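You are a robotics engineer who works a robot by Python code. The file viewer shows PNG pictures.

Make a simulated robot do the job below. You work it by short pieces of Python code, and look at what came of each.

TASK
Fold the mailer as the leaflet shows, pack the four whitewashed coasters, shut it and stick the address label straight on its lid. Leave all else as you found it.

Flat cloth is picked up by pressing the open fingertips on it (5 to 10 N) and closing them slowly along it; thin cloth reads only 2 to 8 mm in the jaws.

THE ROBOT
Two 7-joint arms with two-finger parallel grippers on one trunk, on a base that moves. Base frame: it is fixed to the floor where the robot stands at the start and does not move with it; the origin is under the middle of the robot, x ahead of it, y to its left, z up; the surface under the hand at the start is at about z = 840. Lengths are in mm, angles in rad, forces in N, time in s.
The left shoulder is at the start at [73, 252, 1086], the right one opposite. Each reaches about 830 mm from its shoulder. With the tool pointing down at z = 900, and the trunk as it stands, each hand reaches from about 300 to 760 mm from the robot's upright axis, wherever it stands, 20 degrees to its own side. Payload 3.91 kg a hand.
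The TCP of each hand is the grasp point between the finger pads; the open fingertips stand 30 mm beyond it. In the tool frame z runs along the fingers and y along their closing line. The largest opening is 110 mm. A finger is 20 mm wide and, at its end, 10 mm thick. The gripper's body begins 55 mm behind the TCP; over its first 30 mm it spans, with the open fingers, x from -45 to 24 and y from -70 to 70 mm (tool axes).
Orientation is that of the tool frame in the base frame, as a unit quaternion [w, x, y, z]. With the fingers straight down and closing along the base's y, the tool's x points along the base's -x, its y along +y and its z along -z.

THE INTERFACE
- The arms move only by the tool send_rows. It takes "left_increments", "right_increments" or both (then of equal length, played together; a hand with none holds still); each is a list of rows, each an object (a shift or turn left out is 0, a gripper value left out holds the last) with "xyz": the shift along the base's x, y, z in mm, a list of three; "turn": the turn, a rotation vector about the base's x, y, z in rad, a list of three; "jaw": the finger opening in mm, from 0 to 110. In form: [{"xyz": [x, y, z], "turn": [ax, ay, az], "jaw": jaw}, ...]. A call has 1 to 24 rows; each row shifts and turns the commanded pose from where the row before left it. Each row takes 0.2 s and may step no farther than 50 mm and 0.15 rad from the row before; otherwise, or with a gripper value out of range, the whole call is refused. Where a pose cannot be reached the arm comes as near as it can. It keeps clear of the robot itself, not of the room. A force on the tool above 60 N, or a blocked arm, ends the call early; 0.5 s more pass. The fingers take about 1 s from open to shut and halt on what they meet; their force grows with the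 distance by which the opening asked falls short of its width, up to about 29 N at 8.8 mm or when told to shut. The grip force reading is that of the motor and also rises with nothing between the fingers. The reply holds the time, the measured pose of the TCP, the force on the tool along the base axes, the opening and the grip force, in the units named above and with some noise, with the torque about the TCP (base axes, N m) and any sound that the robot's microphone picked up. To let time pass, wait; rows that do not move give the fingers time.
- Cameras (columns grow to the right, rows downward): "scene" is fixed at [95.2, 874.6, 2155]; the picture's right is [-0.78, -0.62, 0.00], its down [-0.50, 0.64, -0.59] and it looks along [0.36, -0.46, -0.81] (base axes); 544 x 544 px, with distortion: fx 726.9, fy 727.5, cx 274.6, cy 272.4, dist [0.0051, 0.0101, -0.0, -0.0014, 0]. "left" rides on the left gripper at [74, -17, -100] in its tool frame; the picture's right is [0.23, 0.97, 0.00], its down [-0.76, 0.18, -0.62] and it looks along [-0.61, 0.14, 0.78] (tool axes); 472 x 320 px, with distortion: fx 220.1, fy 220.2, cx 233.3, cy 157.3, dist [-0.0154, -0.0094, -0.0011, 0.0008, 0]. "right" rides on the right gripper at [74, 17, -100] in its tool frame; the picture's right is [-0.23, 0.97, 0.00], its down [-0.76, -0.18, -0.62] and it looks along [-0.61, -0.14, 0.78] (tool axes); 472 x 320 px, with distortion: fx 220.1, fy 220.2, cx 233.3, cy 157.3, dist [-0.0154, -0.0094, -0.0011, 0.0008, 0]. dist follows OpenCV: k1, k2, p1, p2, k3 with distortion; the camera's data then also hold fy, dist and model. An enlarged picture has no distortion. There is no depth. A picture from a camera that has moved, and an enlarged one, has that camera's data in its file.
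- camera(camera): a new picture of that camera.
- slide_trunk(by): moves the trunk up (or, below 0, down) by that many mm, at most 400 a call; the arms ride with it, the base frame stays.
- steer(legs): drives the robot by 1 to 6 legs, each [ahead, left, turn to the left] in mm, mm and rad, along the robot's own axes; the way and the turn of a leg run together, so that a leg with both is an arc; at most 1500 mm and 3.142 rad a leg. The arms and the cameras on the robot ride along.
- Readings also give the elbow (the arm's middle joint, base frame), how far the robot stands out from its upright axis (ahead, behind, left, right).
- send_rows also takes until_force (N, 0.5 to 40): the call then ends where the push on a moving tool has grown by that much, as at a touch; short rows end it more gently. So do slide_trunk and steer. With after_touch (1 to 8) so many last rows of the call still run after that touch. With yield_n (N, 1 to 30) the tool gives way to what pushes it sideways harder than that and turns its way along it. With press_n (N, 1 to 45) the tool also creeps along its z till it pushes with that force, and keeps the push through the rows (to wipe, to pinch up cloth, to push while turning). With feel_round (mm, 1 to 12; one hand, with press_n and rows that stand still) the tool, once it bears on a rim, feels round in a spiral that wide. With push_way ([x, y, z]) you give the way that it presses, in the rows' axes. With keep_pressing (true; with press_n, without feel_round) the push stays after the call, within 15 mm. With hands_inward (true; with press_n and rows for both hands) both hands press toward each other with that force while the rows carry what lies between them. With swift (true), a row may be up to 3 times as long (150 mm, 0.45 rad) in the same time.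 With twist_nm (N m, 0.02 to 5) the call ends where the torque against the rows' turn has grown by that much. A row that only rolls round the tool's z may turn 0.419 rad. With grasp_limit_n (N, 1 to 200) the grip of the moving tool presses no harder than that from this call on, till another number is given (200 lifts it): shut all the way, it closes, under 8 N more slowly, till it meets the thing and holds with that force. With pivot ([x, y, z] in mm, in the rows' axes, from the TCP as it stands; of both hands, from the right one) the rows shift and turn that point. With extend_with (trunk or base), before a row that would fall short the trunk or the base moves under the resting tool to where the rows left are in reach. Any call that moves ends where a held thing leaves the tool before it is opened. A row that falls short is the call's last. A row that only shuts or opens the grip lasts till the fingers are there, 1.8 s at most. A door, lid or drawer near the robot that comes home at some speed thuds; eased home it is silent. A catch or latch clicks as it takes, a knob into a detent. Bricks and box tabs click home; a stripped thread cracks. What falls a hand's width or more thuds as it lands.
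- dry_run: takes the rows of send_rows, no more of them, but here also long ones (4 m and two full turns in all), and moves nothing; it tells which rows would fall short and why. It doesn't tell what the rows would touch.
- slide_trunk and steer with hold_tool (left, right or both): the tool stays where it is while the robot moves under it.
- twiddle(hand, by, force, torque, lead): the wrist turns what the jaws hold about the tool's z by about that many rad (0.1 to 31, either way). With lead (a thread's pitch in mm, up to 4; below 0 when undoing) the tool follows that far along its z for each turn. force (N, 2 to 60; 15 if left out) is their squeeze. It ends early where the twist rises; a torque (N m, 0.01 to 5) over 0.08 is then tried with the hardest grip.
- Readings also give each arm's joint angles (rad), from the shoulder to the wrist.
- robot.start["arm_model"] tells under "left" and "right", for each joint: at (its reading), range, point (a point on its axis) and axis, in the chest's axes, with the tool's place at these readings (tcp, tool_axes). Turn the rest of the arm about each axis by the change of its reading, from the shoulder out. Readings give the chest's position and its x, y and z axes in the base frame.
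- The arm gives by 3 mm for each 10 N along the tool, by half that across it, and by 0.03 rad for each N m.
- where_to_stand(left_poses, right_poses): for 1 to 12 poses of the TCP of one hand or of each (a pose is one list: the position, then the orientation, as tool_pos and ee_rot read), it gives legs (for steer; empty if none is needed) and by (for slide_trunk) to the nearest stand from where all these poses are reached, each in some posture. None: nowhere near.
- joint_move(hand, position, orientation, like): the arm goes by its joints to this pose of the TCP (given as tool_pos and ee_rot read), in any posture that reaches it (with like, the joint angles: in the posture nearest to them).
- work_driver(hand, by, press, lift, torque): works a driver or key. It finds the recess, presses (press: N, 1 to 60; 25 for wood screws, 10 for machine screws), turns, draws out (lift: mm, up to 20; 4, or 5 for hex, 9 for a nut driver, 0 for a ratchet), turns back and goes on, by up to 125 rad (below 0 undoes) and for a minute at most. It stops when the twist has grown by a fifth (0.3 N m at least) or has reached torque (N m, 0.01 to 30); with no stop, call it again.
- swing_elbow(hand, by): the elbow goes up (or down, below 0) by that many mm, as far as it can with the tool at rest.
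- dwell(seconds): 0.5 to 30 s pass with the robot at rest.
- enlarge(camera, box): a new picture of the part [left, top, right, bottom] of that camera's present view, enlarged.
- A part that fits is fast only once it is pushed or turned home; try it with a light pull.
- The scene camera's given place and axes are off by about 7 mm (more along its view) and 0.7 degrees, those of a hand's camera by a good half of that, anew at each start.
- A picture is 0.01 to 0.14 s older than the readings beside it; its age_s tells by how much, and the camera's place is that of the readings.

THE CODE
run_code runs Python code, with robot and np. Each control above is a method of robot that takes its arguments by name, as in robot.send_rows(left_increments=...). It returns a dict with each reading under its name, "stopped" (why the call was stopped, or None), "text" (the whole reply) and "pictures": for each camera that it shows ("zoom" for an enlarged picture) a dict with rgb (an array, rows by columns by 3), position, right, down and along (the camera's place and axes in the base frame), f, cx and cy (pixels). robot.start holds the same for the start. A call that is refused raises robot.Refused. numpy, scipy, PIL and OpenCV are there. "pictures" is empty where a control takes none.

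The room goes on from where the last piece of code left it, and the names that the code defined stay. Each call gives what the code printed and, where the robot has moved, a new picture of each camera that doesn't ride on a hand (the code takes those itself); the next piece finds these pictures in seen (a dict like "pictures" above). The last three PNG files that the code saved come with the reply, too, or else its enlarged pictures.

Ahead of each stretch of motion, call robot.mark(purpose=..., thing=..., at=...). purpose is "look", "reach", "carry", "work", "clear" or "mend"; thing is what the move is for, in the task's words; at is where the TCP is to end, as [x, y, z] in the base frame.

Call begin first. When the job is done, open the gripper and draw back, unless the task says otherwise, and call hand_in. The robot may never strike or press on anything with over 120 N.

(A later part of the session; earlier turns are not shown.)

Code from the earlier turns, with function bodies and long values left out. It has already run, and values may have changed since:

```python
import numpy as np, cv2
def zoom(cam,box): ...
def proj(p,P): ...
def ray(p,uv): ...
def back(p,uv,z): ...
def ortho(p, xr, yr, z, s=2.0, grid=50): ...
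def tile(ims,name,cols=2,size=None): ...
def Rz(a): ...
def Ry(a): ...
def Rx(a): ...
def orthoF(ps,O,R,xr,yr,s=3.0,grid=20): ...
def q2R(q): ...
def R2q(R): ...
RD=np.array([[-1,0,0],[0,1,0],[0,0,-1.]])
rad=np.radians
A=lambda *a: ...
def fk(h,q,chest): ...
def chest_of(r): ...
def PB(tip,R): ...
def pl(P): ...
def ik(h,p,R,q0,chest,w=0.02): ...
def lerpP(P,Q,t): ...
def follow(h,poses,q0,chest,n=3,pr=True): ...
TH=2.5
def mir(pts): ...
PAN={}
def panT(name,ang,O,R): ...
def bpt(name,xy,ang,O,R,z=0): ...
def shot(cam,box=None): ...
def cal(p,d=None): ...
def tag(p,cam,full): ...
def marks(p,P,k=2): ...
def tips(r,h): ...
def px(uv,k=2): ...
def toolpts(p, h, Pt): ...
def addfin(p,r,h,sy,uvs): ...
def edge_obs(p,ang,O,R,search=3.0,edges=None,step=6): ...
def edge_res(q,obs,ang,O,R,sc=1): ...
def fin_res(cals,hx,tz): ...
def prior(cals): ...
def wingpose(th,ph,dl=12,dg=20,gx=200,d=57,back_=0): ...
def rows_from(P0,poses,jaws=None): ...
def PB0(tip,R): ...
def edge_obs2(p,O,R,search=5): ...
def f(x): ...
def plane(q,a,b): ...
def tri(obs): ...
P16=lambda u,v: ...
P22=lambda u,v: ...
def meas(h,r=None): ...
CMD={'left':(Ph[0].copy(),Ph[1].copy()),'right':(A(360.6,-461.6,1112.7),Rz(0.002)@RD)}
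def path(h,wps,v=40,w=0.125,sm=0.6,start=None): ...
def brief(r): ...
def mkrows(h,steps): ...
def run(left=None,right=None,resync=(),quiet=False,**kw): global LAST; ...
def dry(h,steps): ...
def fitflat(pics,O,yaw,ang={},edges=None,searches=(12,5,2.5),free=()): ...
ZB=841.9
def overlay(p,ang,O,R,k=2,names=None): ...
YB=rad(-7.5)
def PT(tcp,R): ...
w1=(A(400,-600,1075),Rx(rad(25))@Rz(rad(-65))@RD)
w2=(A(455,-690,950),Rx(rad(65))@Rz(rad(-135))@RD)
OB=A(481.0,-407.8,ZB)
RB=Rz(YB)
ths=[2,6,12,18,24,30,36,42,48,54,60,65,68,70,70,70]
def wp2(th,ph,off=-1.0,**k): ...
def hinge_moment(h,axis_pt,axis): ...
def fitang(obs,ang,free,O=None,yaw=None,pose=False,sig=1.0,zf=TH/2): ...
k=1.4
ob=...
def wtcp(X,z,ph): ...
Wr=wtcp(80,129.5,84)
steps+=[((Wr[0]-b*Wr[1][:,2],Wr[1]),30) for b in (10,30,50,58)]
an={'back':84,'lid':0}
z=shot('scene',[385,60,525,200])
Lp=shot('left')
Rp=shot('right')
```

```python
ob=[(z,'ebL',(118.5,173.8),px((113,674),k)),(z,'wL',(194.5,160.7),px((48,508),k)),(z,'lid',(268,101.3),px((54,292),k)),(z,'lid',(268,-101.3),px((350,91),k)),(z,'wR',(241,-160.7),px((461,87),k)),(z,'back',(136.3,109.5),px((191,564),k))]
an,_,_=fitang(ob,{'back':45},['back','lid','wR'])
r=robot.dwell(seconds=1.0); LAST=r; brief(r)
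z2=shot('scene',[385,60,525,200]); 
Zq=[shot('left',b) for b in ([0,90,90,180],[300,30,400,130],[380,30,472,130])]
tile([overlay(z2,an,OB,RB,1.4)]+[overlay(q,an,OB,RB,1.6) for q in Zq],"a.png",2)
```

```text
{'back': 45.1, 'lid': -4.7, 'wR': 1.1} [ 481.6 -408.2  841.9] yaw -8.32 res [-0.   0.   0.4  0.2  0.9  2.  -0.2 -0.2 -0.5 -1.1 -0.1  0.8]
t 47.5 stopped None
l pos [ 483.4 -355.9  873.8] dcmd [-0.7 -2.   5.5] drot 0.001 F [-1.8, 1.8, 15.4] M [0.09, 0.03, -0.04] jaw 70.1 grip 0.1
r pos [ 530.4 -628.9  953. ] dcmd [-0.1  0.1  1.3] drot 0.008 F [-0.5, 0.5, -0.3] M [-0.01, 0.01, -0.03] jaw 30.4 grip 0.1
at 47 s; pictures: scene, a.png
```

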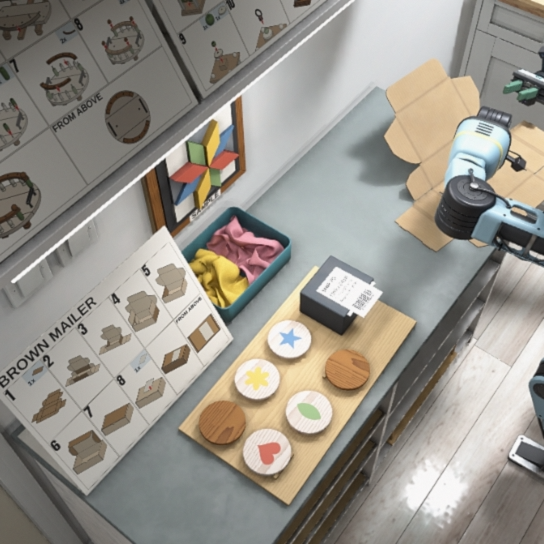

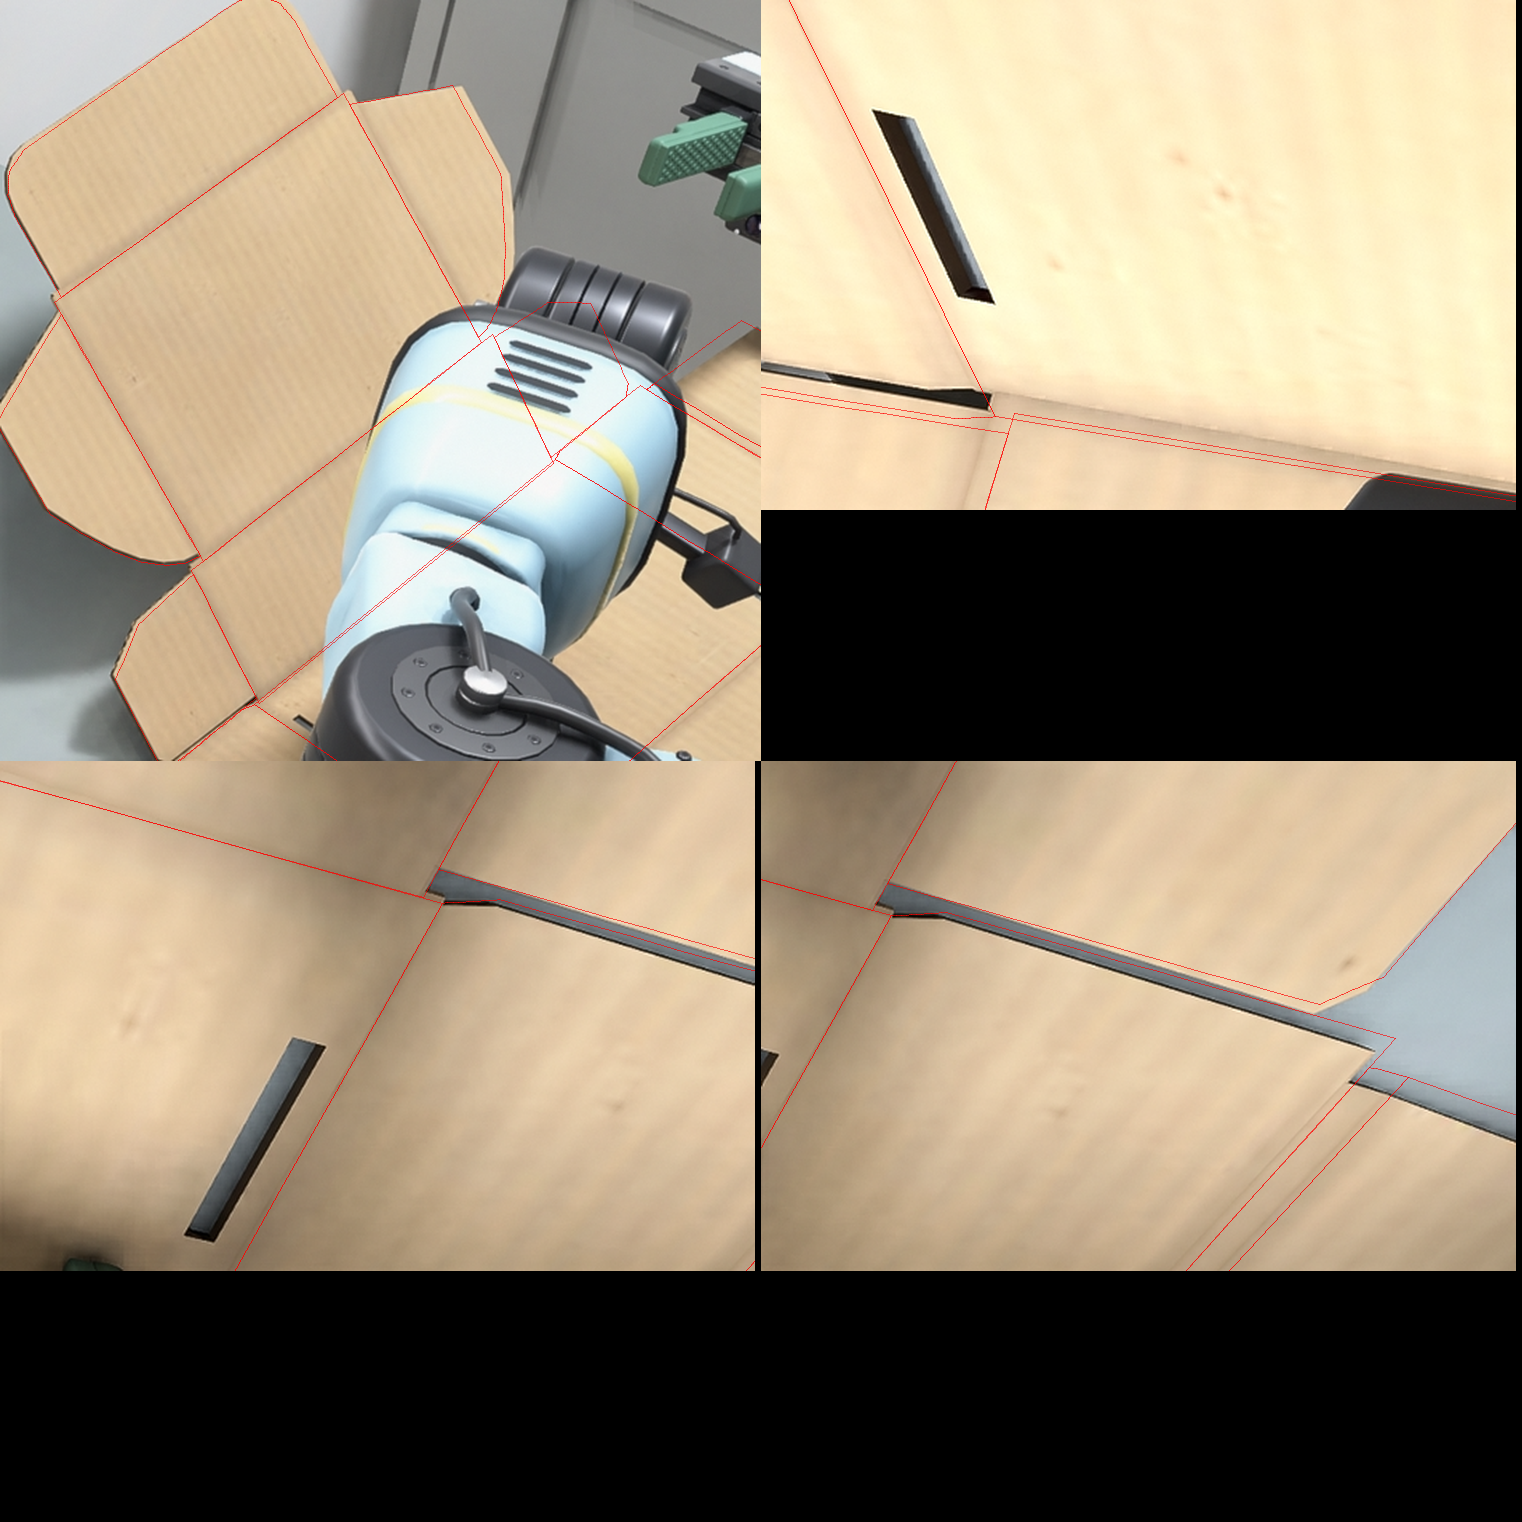

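```python
from scipy.spatial import cKDTree
from matplotlib.path import Path as MPath
def boxpts(x,y,z,d=5):
    g=[np.linspace(a,b,max(2,int(np.ceil((b-a)/d))+1)) for a,b in (x,y,z)]
    X=np.stack(np.meshgrid(*g,indexing='ij'),-1); m=np.ones(X.shape[:3],bool); m[1:-1,1:-1,1:-1]=False; return X[m]
def cylpts(r,z0,z1): 
    a=np.linspace(0,2*np.pi,32,endpoint=False); return np.array([[r*np.cos(t),r*np.sin(t),z] for t in a for z in np.arange(z0,z1+1,8)])
_B={h:np.r_[boxpts((-22,22),(-54,54),(-105,-55)),boxpts((-45,-20),(-22,22),(-102,-62)),cylpts(38,-150,-105),cylpts(56,-238,-150),
            boxpts((63,97),(s*18-17,s*18+17),(-125,-91)),boxpts((22,65),(s*8-8,s*8+8),(-112,-98))] for h,s in (('left',-1),('right',1))}
def handpts(h,P,jaw):
    F=[]
    for s in (1,-1):
        f=np.r_[boxpts((-10,10),(0,10),(3,30),3.4),boxpts((-10,10),(0,14.5),(-42,3)),boxpts((-13,13),(0,15),(-68,-42))]+[0,jaw/2,0]; F.append(f*[1,s,1])
    return np.r_[F[0],F[1]]@P[1].T+P[0], _B[h]@P[1].T+P[0]
def pandist(nm,pts,ang,O,R):
    Rp,tp=panT(nm,ang,O,R); L=(pts-tp)@Rp; poly=np.array(PAN[nm][3],float)
    ins=MPath(poly).contains_points(L[:,:2]); d2=np.full(len(L),1e9)
    for a,b in zip(poly,np.roll(poly,-1,0)):
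        t=np.clip(((L[:,:2]-a)@(b-a))/((b-a)@(b-a)),0,1); d2=np.minimum(d2,((L[:,:2]-a-t[:,None]*(b-a))**2).sum(1))
    d2[ins]=0; return float((np.sqrt(d2+L[:,2]**2)).min()-TH/2)
def boxdist(pts,lo,hi):
    d=np.maximum(np.maximum(lo-pts,pts-hi),0); return float(np.linalg.norm(d,axis=1).min())
OBST={'counter':(A(359,-555,0),A(900,760,840.5)),'disp':(A(455,55,840),A(612,180,927)),'wall':(A(880,-2000,0),A(1000,2000,3000))}
def clear(h,P,jaw,ang,other=None,lim=12,O=None,R=None):
    O=OB if O is None else O; R=RB if R is None else R
    f,b=handpts(h,P,jaw); out={}
    for nm in PAN:
        for t,pts in (('f',f),('B',b)):
            d=pandist(nm,pts,ang,O,R)
            if d<lim: out[t+':'+nm]=round(d,1)
    al=np.r_[f,b]
    for nm,(lo,hi) in OBST.items():
        d=boxdist(al,lo,hi)
        if d<lim: out[nm]=round(d,1)
    if other is not None:
        of,ob_=handpts('left' if h=='right' else 'right',*other); d=cKDTree(np.r_[of,ob_]).query(al)[0].min()
        if d<35: out['HAND']=round(float(d),1)
    return out
def tipB(P): return (RB.T@(P[0]+30*P[1][:,2]-OB)).round(0)
OB=A(480.5,-408.0,ZB); YB=rad(-8.4); RB=Rz(YB); ANG={'back':45,'lid':-4.7}
HOLD=(meas('left'),70)
def frontpose(th,Y=-62,al=18,s=None,gap=0,r=55):
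    t=rad(th); lean=14*np.clip((th-30)/70,0,1); R=Ry(rad(-al))@Rx(rad(lean))@RD; zt=A(np.sin(rad(al)),0,-np.cos(rad(al))); n=A(np.cos(rad(al)),0,np.sin(rad(al)))
    u=A(-np.cos(t),0,np.sin(t)); o=A(-np.sin(t),0,-np.cos(t)); H=A(-68,Y,0)
    if th<90-al:
        s=(68.3-r)+(32-(68.3-r))*(1-th/(90-al))**2.5 if s is None else s; C=H+68.3*u+1.25*o+s*zt
    else: C=H+r*u+1.25*o
    return PB(C-(10+gap)*n-zt*9*np.sin(rad(lean)),R)
F0=frontpose(0,s=36,gap=6)
w1=PB((-40,-215,120),Rx(rad(65))@Rz(rad(-70))@RD); w2=PB((-130,-130,70),Ry(rad(-10))@Rx(rad(22))@Rz(rad(-20))@RD); w3=(F0[0]-50*F0[1][:,2],F0[1])
appr=path('right',[(w1,15),(w2,0),(w3,0),(F0,0,25)],w=0.14)
ths=[0,3,8,14,21,28,36,44,52,60,68,76,84,92,100,108,116,123,130,135,139,140,140,140]
fold=[(frontpose(t),0) for t in ths]
for P,j in appr[::2]+appr[-1:]: print(tipB(P),clear('right',P,j,ANG,HOLD))
for t,(P,j) in list(zip(ths,fold))[::3]: print(t,tipB(P),clear('right',P,j,dict(ANG,front=t),HOLD))
print('holder',clear('left',*HOLD,dict(ANG,front=140)))
dry('right',appr+fold)
```

```text
Traceback (most recent call last):
  File "code33", line 3, in <module>
    from matplotlib.path import Path as MPath
ModuleNotFoundError: No module named 'matplotlib'
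at 47 s; pictures: none, as the robot has not moved
```

```python
from scipy.spatial import cKDTree
def boxpts(x,y,z,d=5):
    g=[np.linspace(a,b,max(2,int(np.ceil((b-a)/d))+1)) for a,b in (x,y,z)]
    X=np.stack(np.meshgrid(*g,indexing='ij'),-1); m=np.ones(X.shape[:3],bool); m[1:-1,1:-1,1:-1]=False; return X[m]
def cylpts(r,z0,z1): 
    a=np.linspace(0,2*np.pi,32,endpoint=False); return np.array([[r*np.cos(t),r*np.sin(t),z] for t in a for z in np.arange(z0,z1+1,8)])
_B={h:np.r_[boxpts((-22,22),(-54,54),(-105,-55)),boxpts((-45,-20),(-22,22),(-102,-62)),cylpts(38,-150,-105),cylpts(56,-238,-150),
            boxpts((63,97),(s*18-17,s*18+17),(-125,-91)),boxpts((22,65),(s*8-8,s*8+8),(-112,-98))] for h,s in (('left',-1),('right',1))}
_F=np.r_[boxpts((-10,10),(0,10),(3,30),3.4),boxpts((-10,10),(0,14.5),(-42,3)),boxpts((-13,13),(0,15),(-68,-42))]
def handpts(h,P,jaw):
    f=_F+[0,jaw/2,0]
    return np.r_[f,f*[1,-1,1]]@P[1].T+P[0], _B[h]@P[1].T+P[0]
def pandist(nm,pts,ang,O,R):
    Rp,tp=panT(nm,ang,O,R); L=(pts-tp)@Rp; poly=np.array(PAN[nm][3],float)
    ins=np.zeros(len(L),bool); d2=np.full(len(L),1e9)
    for a,b in zip(poly,np.roll(poly,-1,0)):
        t=np.clip(((L[:,:2]-a)@(b-a))/((b-a)@(b-a)),0,1); d2=np.minimum(d2,((L[:,:2]-a-t[:,None]*(b-a))**2).sum(1))
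        if a[1]!=b[1]: ins^=((a[1]>L[:,1])!=(b[1]>L[:,1]))&(L[:,0]<a[0]+(L[:,1]-a[1])*(b[0]-a[0])/(b[1]-a[1]))
    d2[ins]=0; return float((np.sqrt(d2+L[:,2]**2)).min()-TH/2)
def boxdist(pts,lo,hi):
    d=np.maximum(np.maximum(lo-pts,pts-hi),0); return float(np.linalg.norm(d,axis=1).min())
OBST={'counter':(A(359,-555,0),A(900,760,840.5)),'disp':(A(455,55,840),A(612,180,927)),'wall':(A(880,-2000,0),A(1000,2000,3000))}
def clear(h,P,jaw,ang,other=None,lim=12,O=None,R=None):
    O=OB if O is None else O; R=RB if R is None else R
    f,b=handpts(h,P,jaw); out={}
    for nm in PAN:
        for t,pts in (('f',f),('B',b)):
            d=pandist(nm,pts,ang,O,R)
            if d<lim: out[t+':'+nm]=round(d,1)
    al=np.r_[f,b]
    for nm,(lo,hi) in OBST.items():
        d=boxdist(al,lo,hi)
        if d<lim: out[nm]=round(d,1)
    if other is not None:
        of,ob_=handpts('left' if h=='right' else 'right',*other); d=cKDTree(np.r_[of,ob_]).query(al)[0].min()
        if d<35: out['HAND']=round(float(d),1)
    return out
def tipB(P): return (RB.T@(P[0]+30*P[1][:,2]-OB)).round(0)
OB=A(480.5,-408.0,ZB); YB=rad(-8.4); RB=Rz(YB); ANG={'back':45,'lid':-4.7}
HOLD=(meas('left'),70)
def frontpose(th,Y=-62,al=18,s=None,gap=0,r=55):
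    t=rad(th); lean=14*np.clip((th-30)/70,0,1); R=Ry(rad(-al))@Rx(rad(lean))@RD; zt=A(np.sin(rad(al)),0,-np.cos(rad(al))); n=A(np.cos(rad(al)),0,np.sin(rad(al)))
    u=A(-np.cos(t),0,np.sin(t)); o=A(-np.sin(t),0,-np.cos(t)); H=A(-68,Y,0)
    if th<90-al:
        s=(68.3-r)+(32-(68.3-r))*(1-th/(90-al))**2.5 if s is None else s; C=H+68.3*u+1.25*o+s*zt
    else: C=H+r*u+1.25*o
    return PB(C-(10+gap)*n-zt*9*np.sin(rad(lean)),R)
F0=frontpose(0,s=36,gap=6)
w1=PB((-40,-215,120),Rx(rad(65))@Rz(rad(-70))@RD); w2=PB((-130,-130,70),Ry(rad(-10))@Rx(rad(22))@Rz(rad(-20))@RD); w3=(F0[0]-50*F0[1][:,2],F0[1])
appr=path('right',[(w1,15),(w2,0),(w3,0),(F0,0,25)],w=0.14)
ths=[0,3,8,14,21,28,36,44,52,60,68,76,84,92,100,108,116,123,130,135,139,140,140,140]
fold=[(frontpose(t),0) for t in ths]
for P,j in appr[::2]+appr[-1:]: print(tipB(P),clear('right',P,j,ANG,HOLD))
for t,(P,j) in list(zip(ths,fold))[::3]: print(t,tipB(P),clear('right',P,j,dict(ANG,front=t),HOLD))
print('holder',clear('left',*HOLD,dict(ANG,front=140)))
dry('right',appr+fold)
```

```text
[  74. -185.  120.] {}
[  38. -192.  120.] {}
[   1. -202.  120.] {}
[ -34. -211.  119.] {}
[ -59. -198.  109.] {}
[ -80. -178.   97.] {}
[-100. -160.   86.] {}
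[-119. -141.   76.] {}
[-135. -117.   57.] {}
[-148.  -84.   26.] {}
[-150.  -63.  -10.] {'f:front': 4.9}
[-140.  -62.  -40.] {'f:front': 5.1}
[-140.  -62.  -40.] {'f:front': 5.1}
0 [-136.  -62.  -35.] {'f:front': 0.0, 'counter': 11.2}
14 [-137.  -62.  -11.] {'f:front': 0.5, 'counter': 11.8}
36 [-128.  -62.   20.] {'f:front': -0.2}
60 [-109.  -62.   43.] {'f:front': -0.0}
84 [-85. -62.  53.] {'f:front': -0.0}
108 [-62. -62.  52.] {'f:front': -0.1}
130 [-44. -62.  42.] {'f:front': -0.2}
140 [-37. -62.  35.] {'f:front': -0.2, 'HAND': 34.0}
holder {'f:base': 0.6, 'f:front': -1.1, 'f:efL': 7.2, 'counter': 3.3}
right 47 rows: right hand would fall short: row 7, 8, 9, 10, 11 (row 7: joint 4 at its end (1 is at the shoulder); short by 8.0 mm and 0.052 rad; another posture of the arm reaches the last pose; with extend_with the robot looks for a place from which the rows are in reach)
at 47 s; pictures: scene
```

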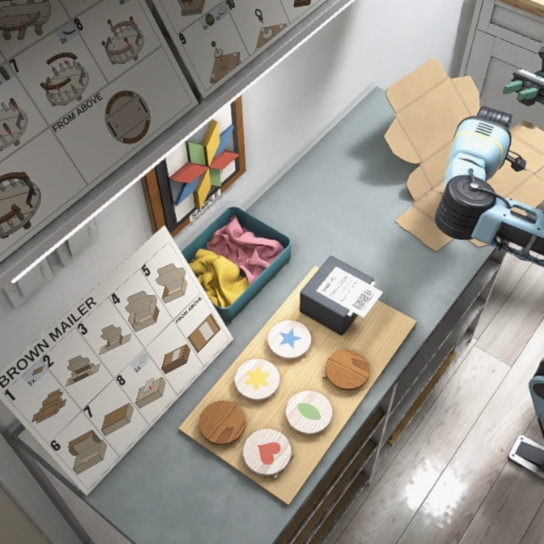

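```python
w1=PB((10,-190,110),Rx(rad(55))@Rz(rad(-60))@RD); w2=PB((-70,-110,80),Rx(rad(12))@Rz(rad(-15))@RD); w25=PB((-135,-70,50),Ry(rad(-10))@RD); w3=(F0[0]-45*F0[1][:,2],F0[1])
appr=path('right',[(w1,15),(w2,0),(w25,0),(w3,0),(F0,0,25)],w=0.14)
ths=[0,3,8,14,21,28,36,44,52,60,68,76,84,92,100,108,116,123,129,134,137,138,138,138]
fold=[(frontpose(t),0) for t in ths]
for P,j in appr[::2]+appr[-1:]: print(tipB(P),clear('right',P,j,ANG,HOLD))
dry('right',appr+fold)
```

```text
[  78. -183.  120.] {}
[  61. -182.  117.] {}
[  43. -183.  115.] {}
[  27. -186.  112.] {}
[  11. -187.  109.] {}
[ -10. -171.  102.] {}
[ -31. -150.   94.] {}
[ -51. -130.   87.] {}
[ -72. -110.   79.] {}
[-113.  -84.   60.] {}
[-147.  -65.   17.] {}
[-143.  -62.  -31.] {'f:front': 5.1}
[-140.  -62.  -40.] {'f:front': 5.1}
right 48 rows: every row is in reach
at 47 s; pictures: scene
```

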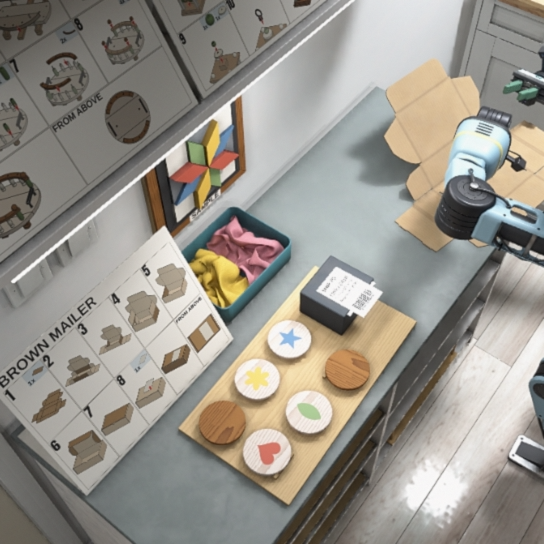

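```python
w25=PB((-140,-70,52),Ry(rad(-10))@RD); w3=(F0[0]-45*F0[1][:,2]-8*RB[:,0],F0[1])
appr=path('right',[(w1,15),(w2,0),(w25,0),(w3,0,28),(F0,0,20)],w=0.14)
robot.mark(purpose="reach",thing="mailer's front wall",at=[float(v) for v in F0[0].round(0)])
r=run(right=appr)
Rp=shot('right'); tile([overlay(Rp,ANG,OB,RB)],"a.png",1)
```

```text
t 54.1 stopped None
l pos [ 484.  -355.9  873.6] dcmd [-0.1 -2.   5.3] drot 0.001 F [-2.4, 1.0, 14.4] M [0.08, 0.07, -0.01] jaw 70.1 grip 0.4
r pos [ 324.7 -445.9  830.2] dcmd [1.3 1.6 0.2] drot 0.004 F [-0.4, 0.3, -0.2] M [-0.02, 0.0, 0.02] jaw 0.0 grip 23.1
right joints allow a turn about the tool's z of: [4.014, -2.269]
at 54 s; pictures: scene, a.png
```

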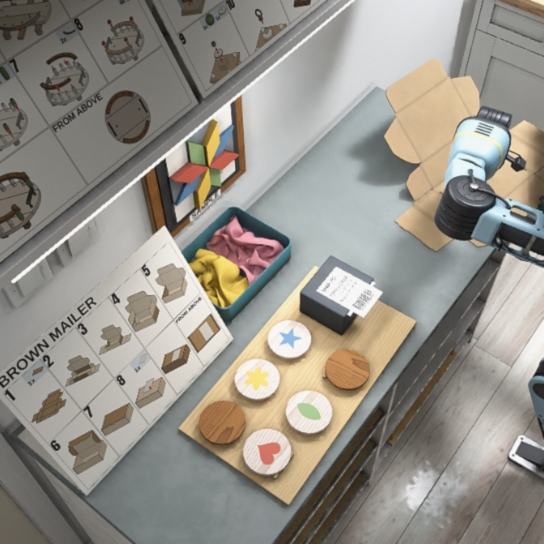

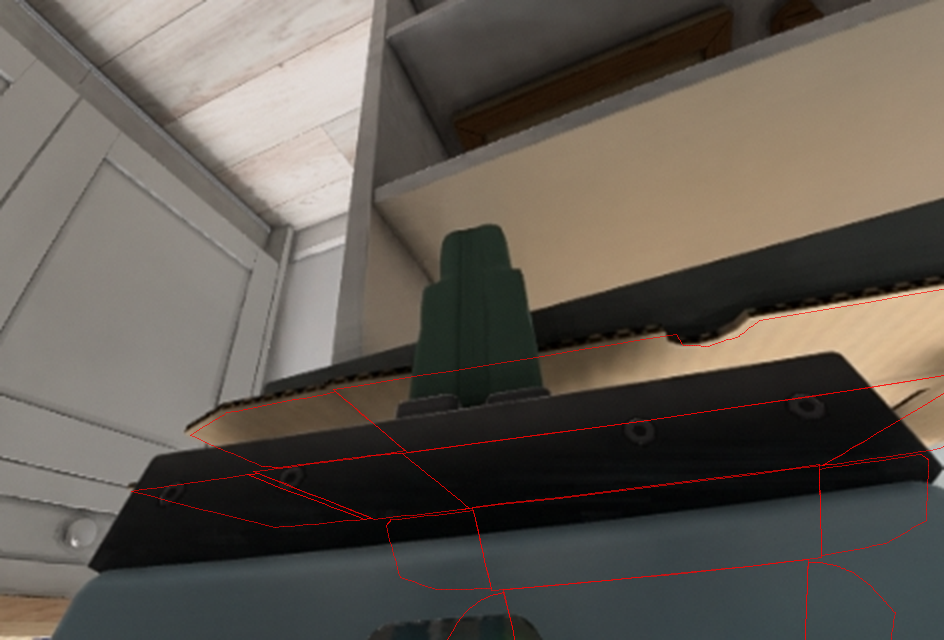

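```python
robot.mark(purpose="work",thing="mailer's front wall (fold up)",at=[float(v) for v in fold[-1][0][0].round(0)])
r=run(right=fold)
an=dict(ANG,front=138)
print('front moment',hinge_moment('right',OB+RB@A(-68,0,0),RB[:,1]))
Rp=shot('right'); Lp=shot('left'); tile([overlay(Rp,an,OB,RB),overlay(Lp,an,OB,RB)],"a.png",2)
```

```text
t 59.0 stopped None
l pos [ 485.2 -354.9  872.7] dcmd [ 1.1 -1.   4.4] drot 0.010 F [2.9, -0.5, 15.9] M [0.1, -0.03, 0.18] jaw 69.7 grip 0.2
r pos [ 423.2 -468.3  908.5] dcmd [-0.5  1.3  2.2] drot 0.007 F [-2.3, -2.3, 3.9] M [-0.07, -0.02, -0.06] jaw 0.0 grip 22.6
right joints allow a turn about the tool's z of: [4.538, -1.745]
front moment -237.65265388649217
at 59 s; pictures: scene, a.png
```

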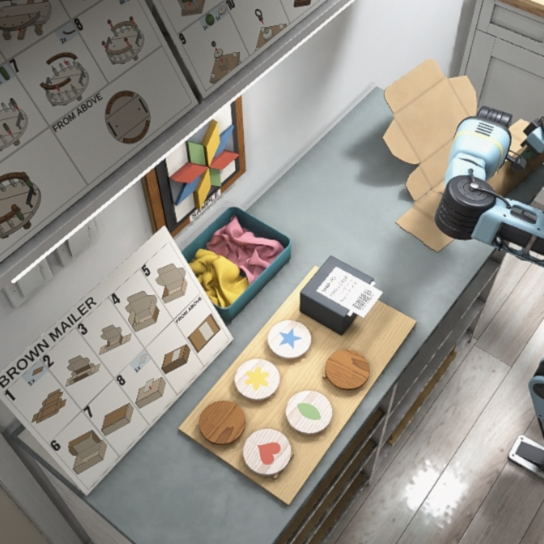

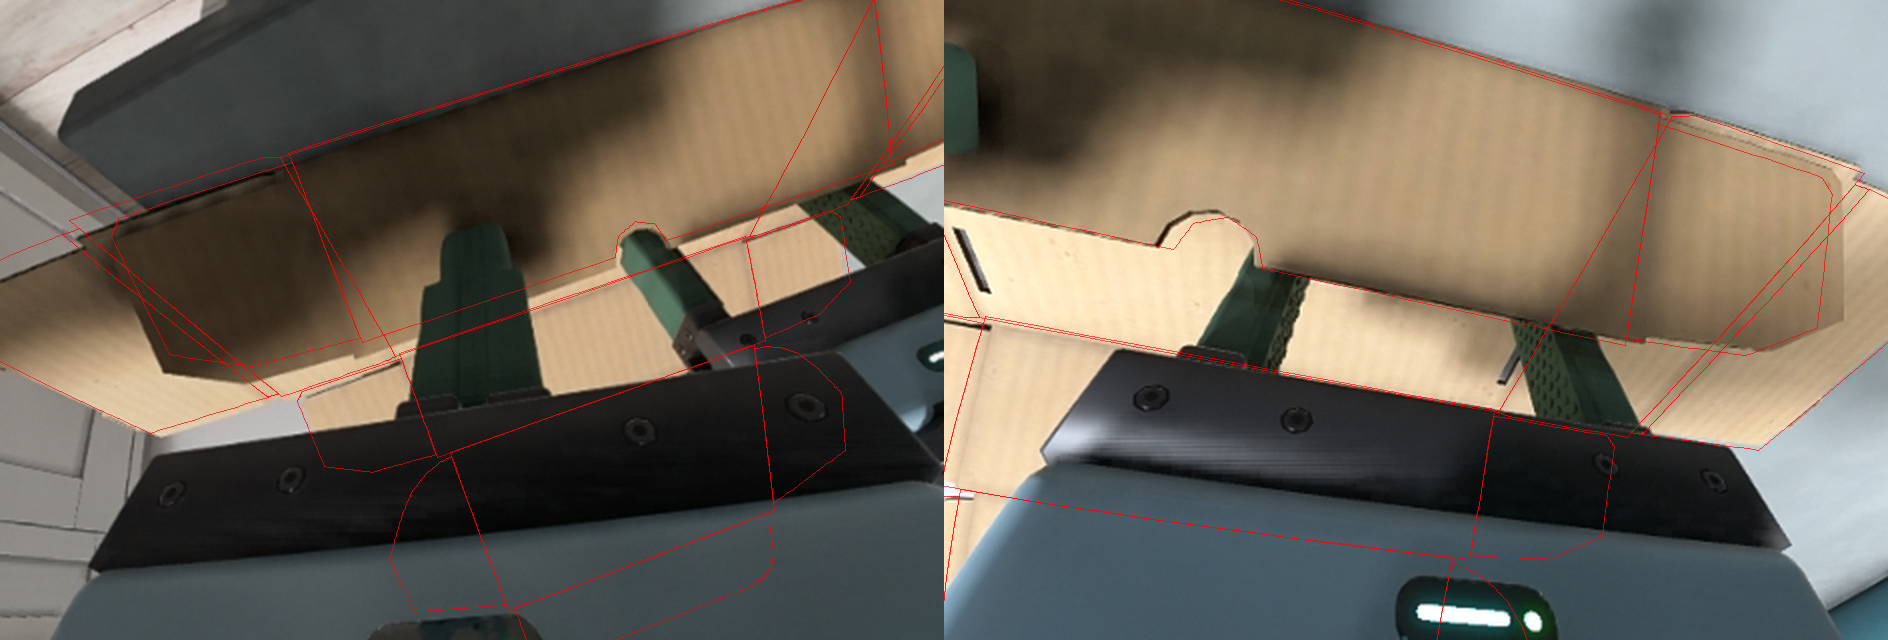

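```python
def fp2(th):
    P,R=frontpose(max(th,100)); t=rad(th); C=A(-68,-62,0)+57*A(-np.cos(t),0,np.sin(t))+1.25*A(-np.sin(t),0,-np.cos(t))
    return frontpose(th) if th>=100 else (frontpose(th)[0],R)
robot.mark(purpose="clear",thing="mailer's front wall",at=[float(v) for v in frontpose(66)[0].round(0)])
r=run(right=[(frontpose(t),0) for t in (135,127,117,107,98,90,82,75,69,66,66,66)])
print('front moment',hinge_moment('right',OB+RB@A(-68,0,0),RB[:,1]))
an=dict(ANG,front=80)
Rp=shot('right'); Lp=shot('left'); z=shot('scene',[385,60,544,219]); tile([overlay(Rp,an,OB,RB),overlay(Lp,an,OB,RB),overlay(z,an,OB,RB,1.4)],"a.png",2)
```

```text
t 61.6 stopped None
l pos [ 485.2 -354.9  872.7] dcmd [ 1.1 -1.   4.4] drot 0.010 F [2.4, -1.2, 15.0] M [0.06, -0.02, 0.16] jaw 69.7 grip 0.0
r pos [ 361.7 -455.2  917.3] dcmd [ 1.5  1.5 -0.1] drot 0.006 F [0.1, 0.5, 0.5] M [0.0, 0.01, 0.0] jaw 0.0 grip 22.7
right joints allow a turn about the tool's z of: [4.189, -1.92]
front moment 33.1597236472965
at 62 s; pictures: scene, a.png
```

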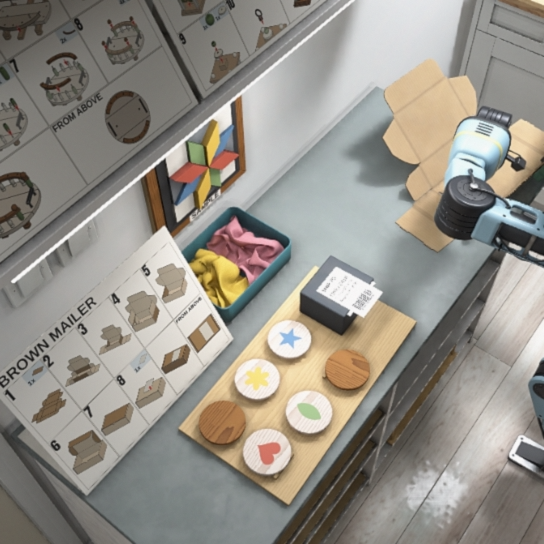

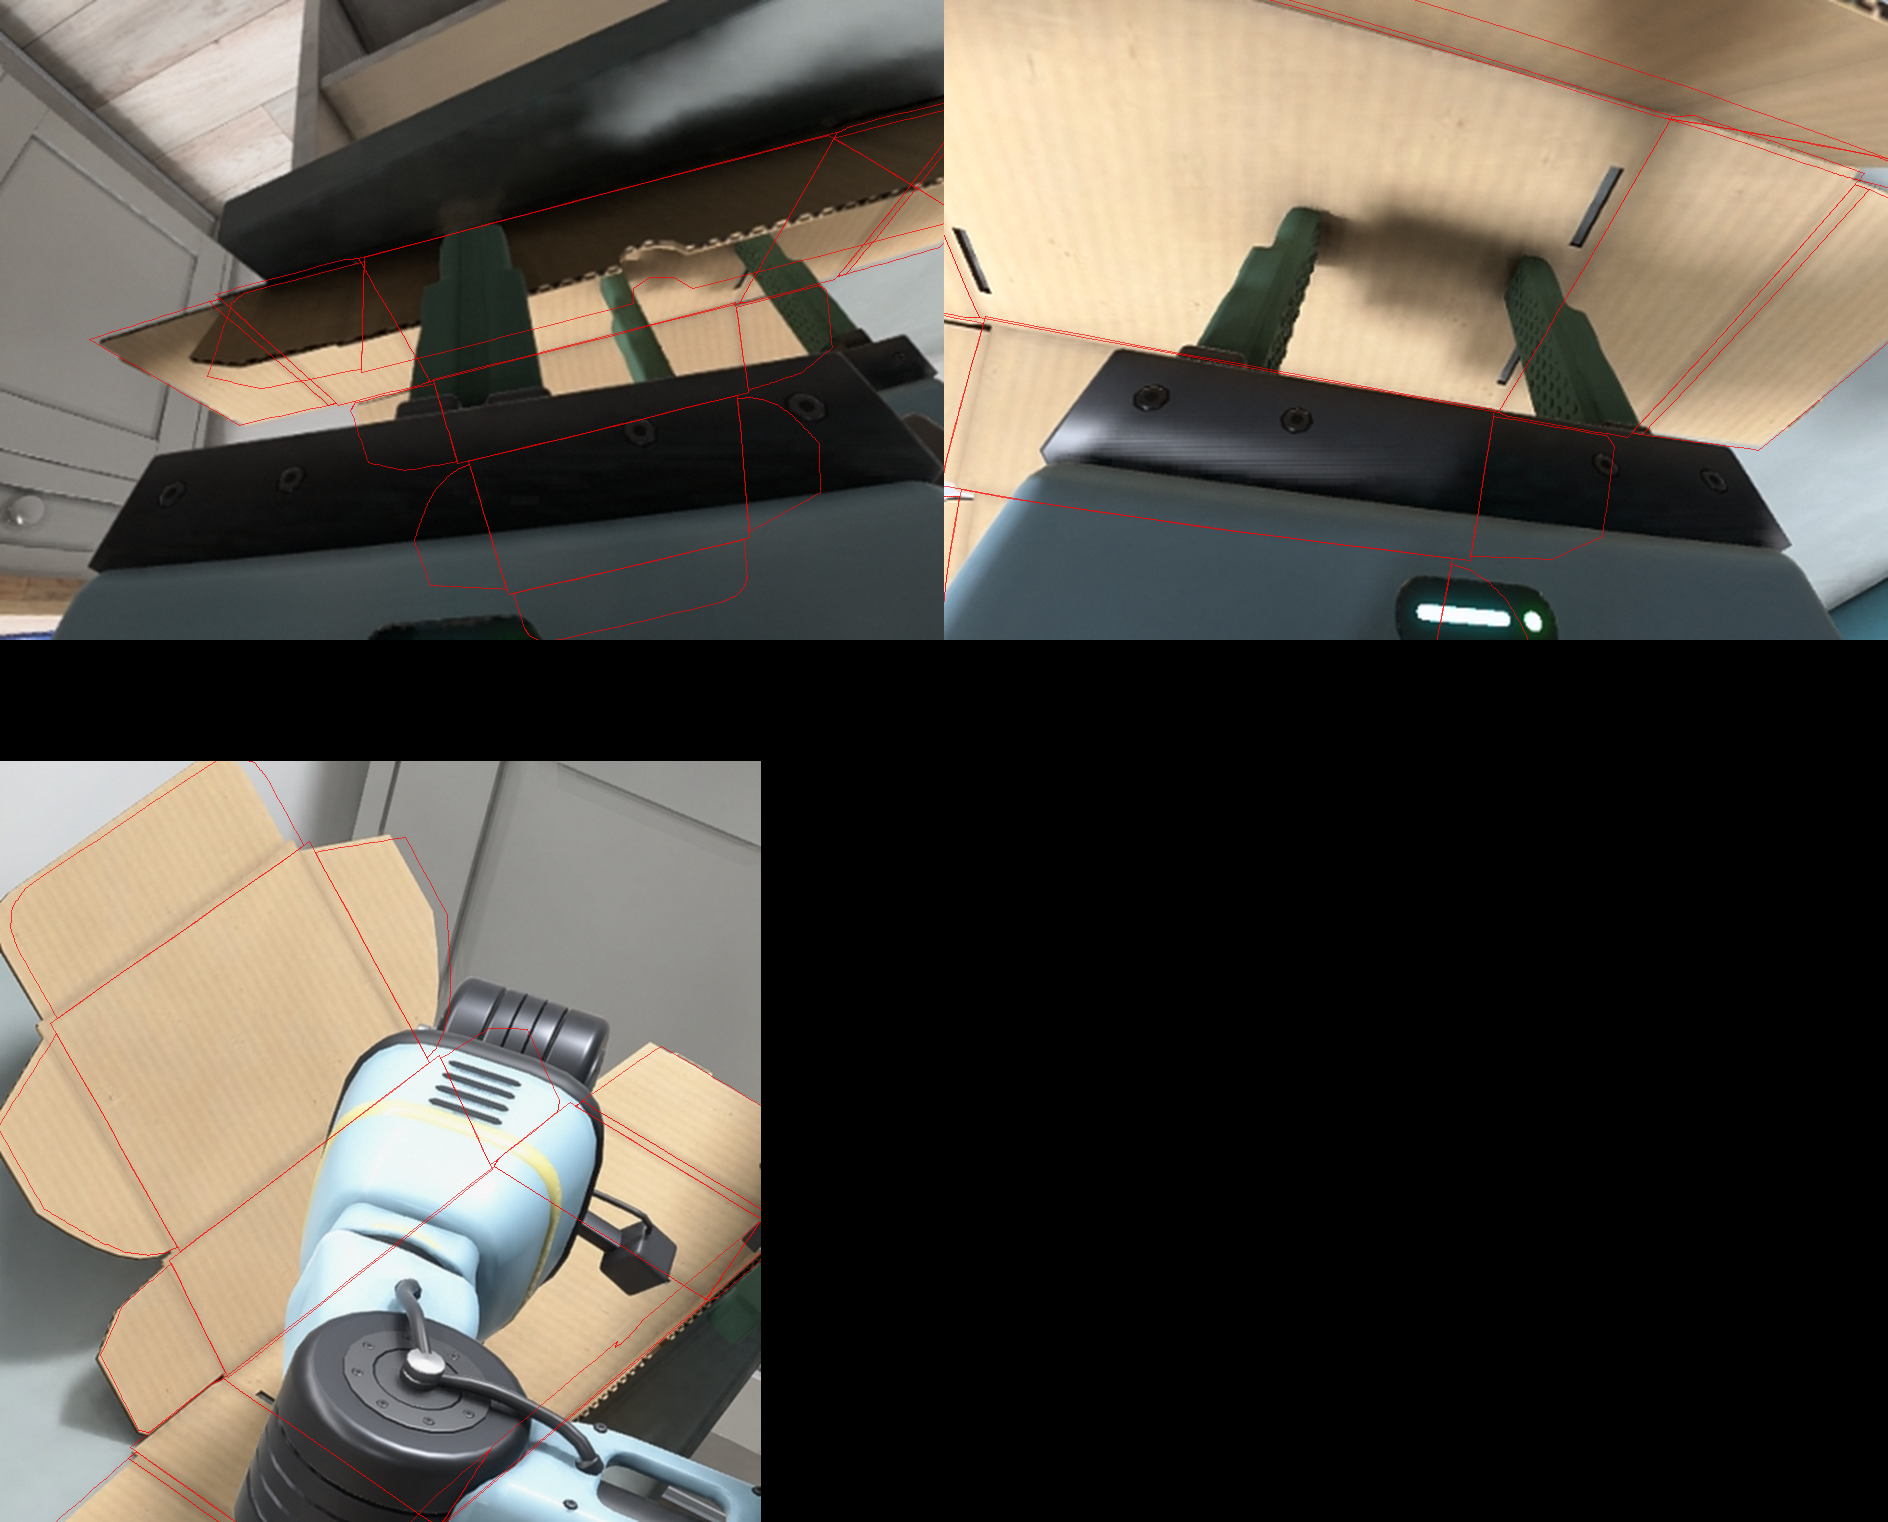

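```python
Za=shot('right',[85,130,203,210]); Zb=shot('right',[270,90,388,170]); Zc=shot('left',[354,0,472,100]); Zd=shot('left',[0,100,90,180]); Ze=shot('scene',[470,130,544,204])
an=dict(ANG,front=68)
tile([overlay(q,an,OB,RB,2) for q in (Za,Zb,Zc,Zd)],"a.png",2); tile([overlay(Ze,an,OB,RB,2)],"b.png",1)
```

```text
at 62 s; pictures: a.png, b.png
```

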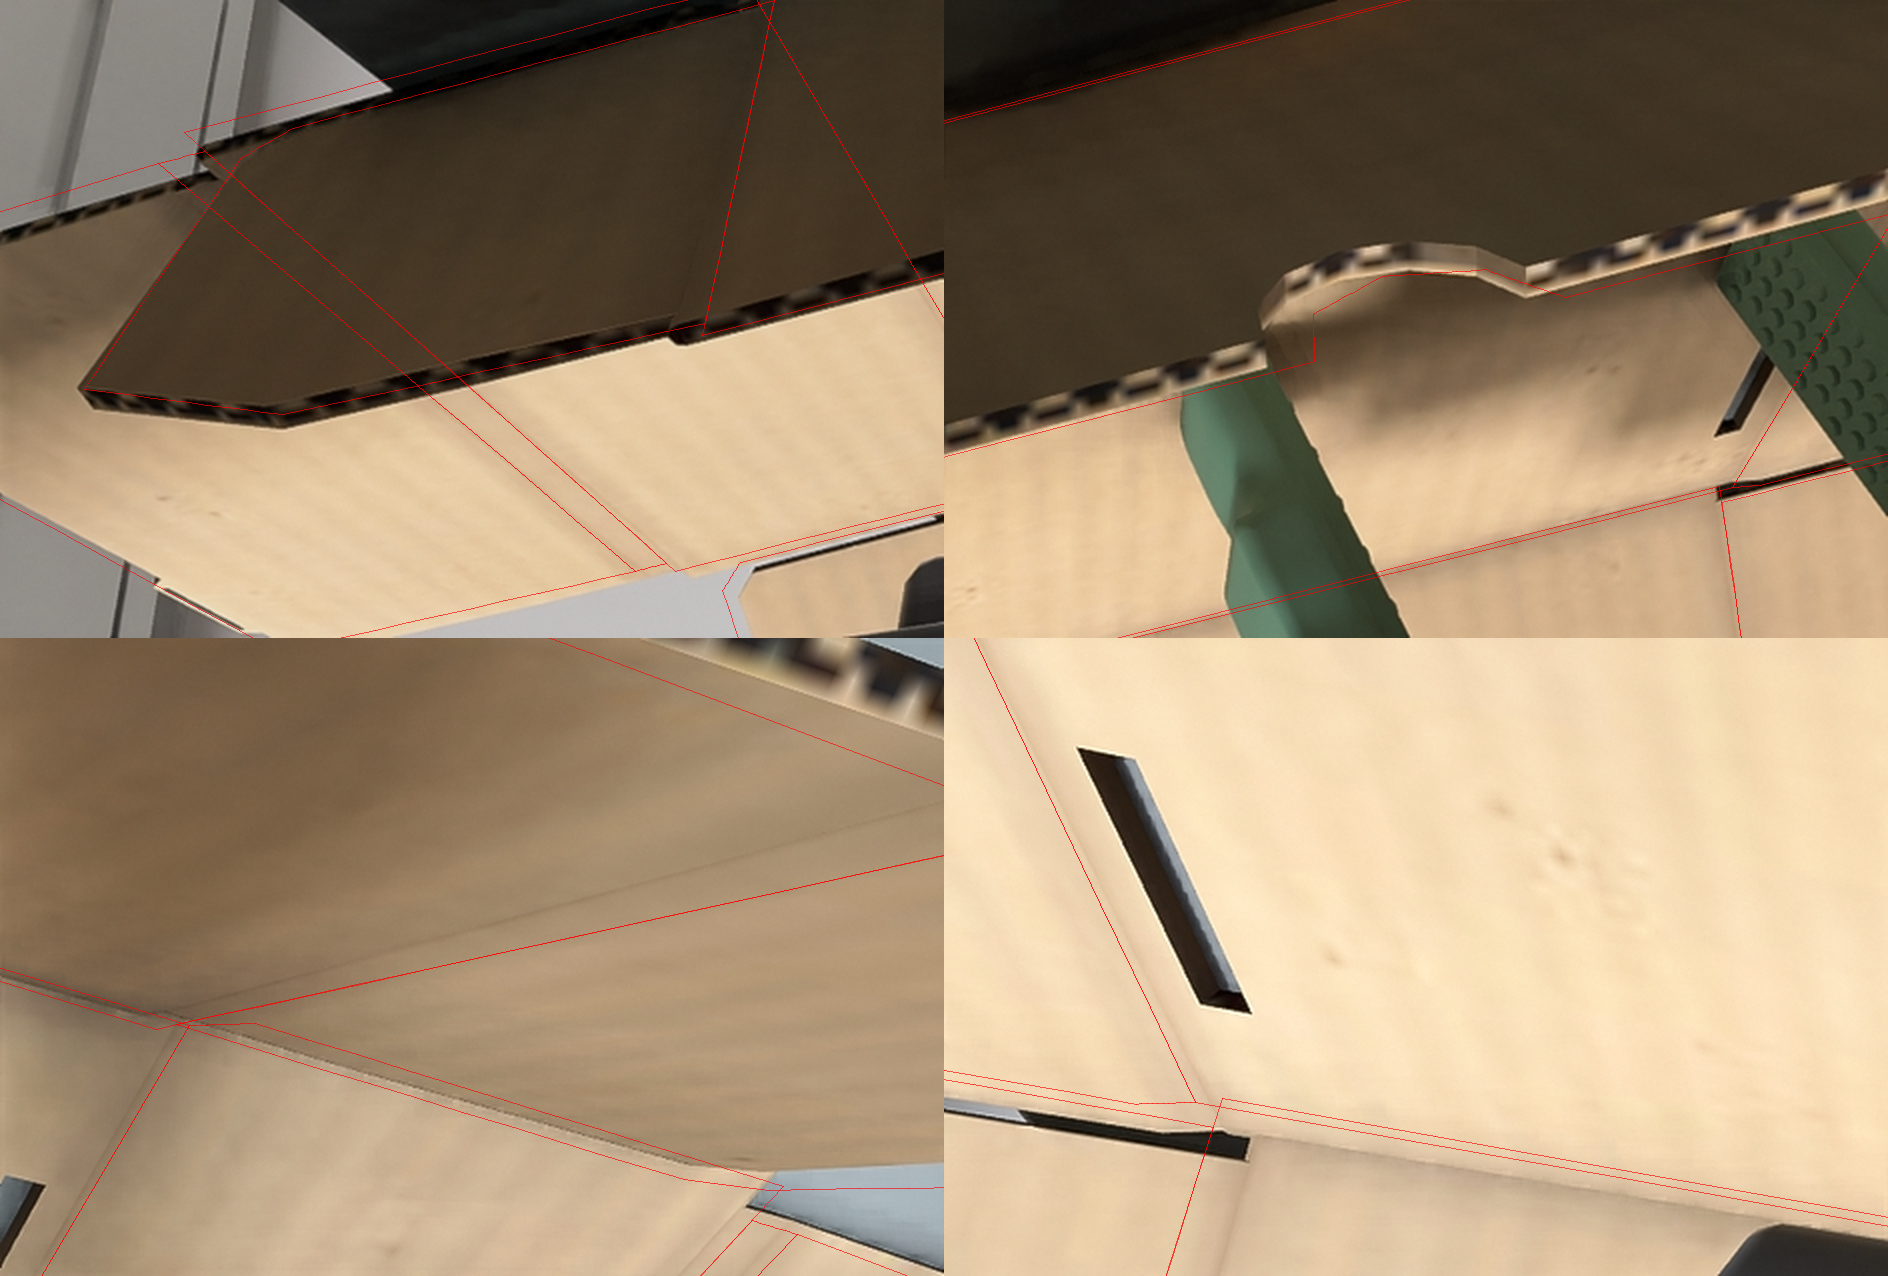

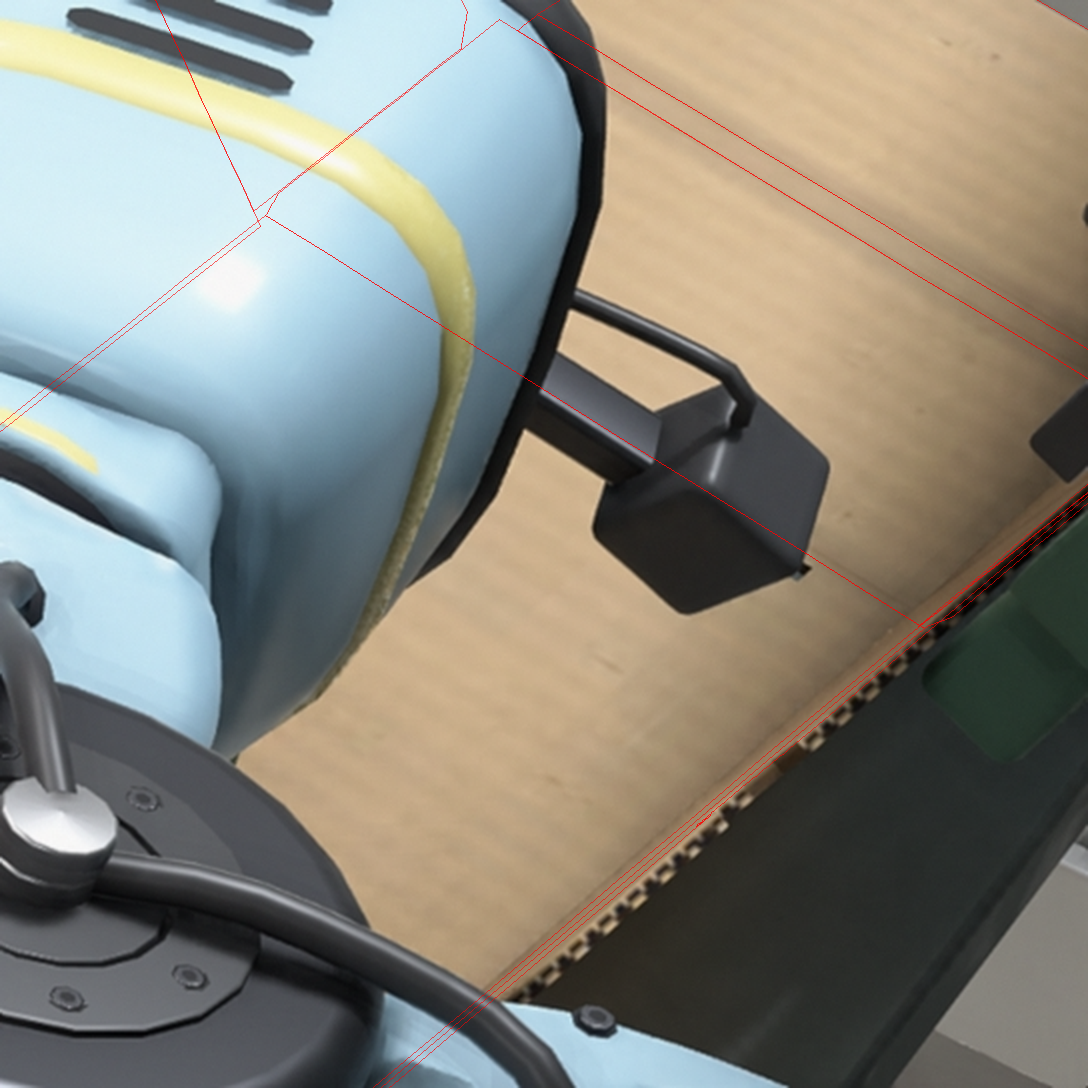

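```python
P0=CMD['right']; P1=(P0[0]+RB@A(-16,0,8),P0[1]); P2=(P0[0]+RB@A(-16,-5,42),P0[1])
r=run(right=path('right',[(P1,0),(P2,0)],v=14))
an=dict(ANG,front=58)
Za=shot('right'); Zc=shot('left',[354,0,472,100]); Ze=shot('scene',[470,130,544,204]); Zf=shot('scene',[375,50,505,180])
tile([overlay(Za,an,OB,RB,2),overlay(Zc,an,OB,RB,2),overlay(Ze,an,OB,RB,1.4),overlay(Zf,an,OB,RB,1.4)],"a.png",2)
```

```text
t 63.2 stopped None
l pos [ 485.2 -354.9  872.7] dcmd [ 1.1 -1.   4.4] drot 0.010 F [1.6, -1.5, 15.7] M [0.17, -0.03, 0.19] jaw 69.7 grip 0.0
r pos [ 342.9 -457.7  957.2] dcmd [-0.8  1.6 -2.2] drot 0.005 F [-0.2, 0.3, 0.1] M [-0.04, 0.02, -0.02] jaw 0.0 grip 23.0
right joints allow a turn about the tool's z of: [4.014, -1.92]
at 63 s; pictures: scene, a.png
```

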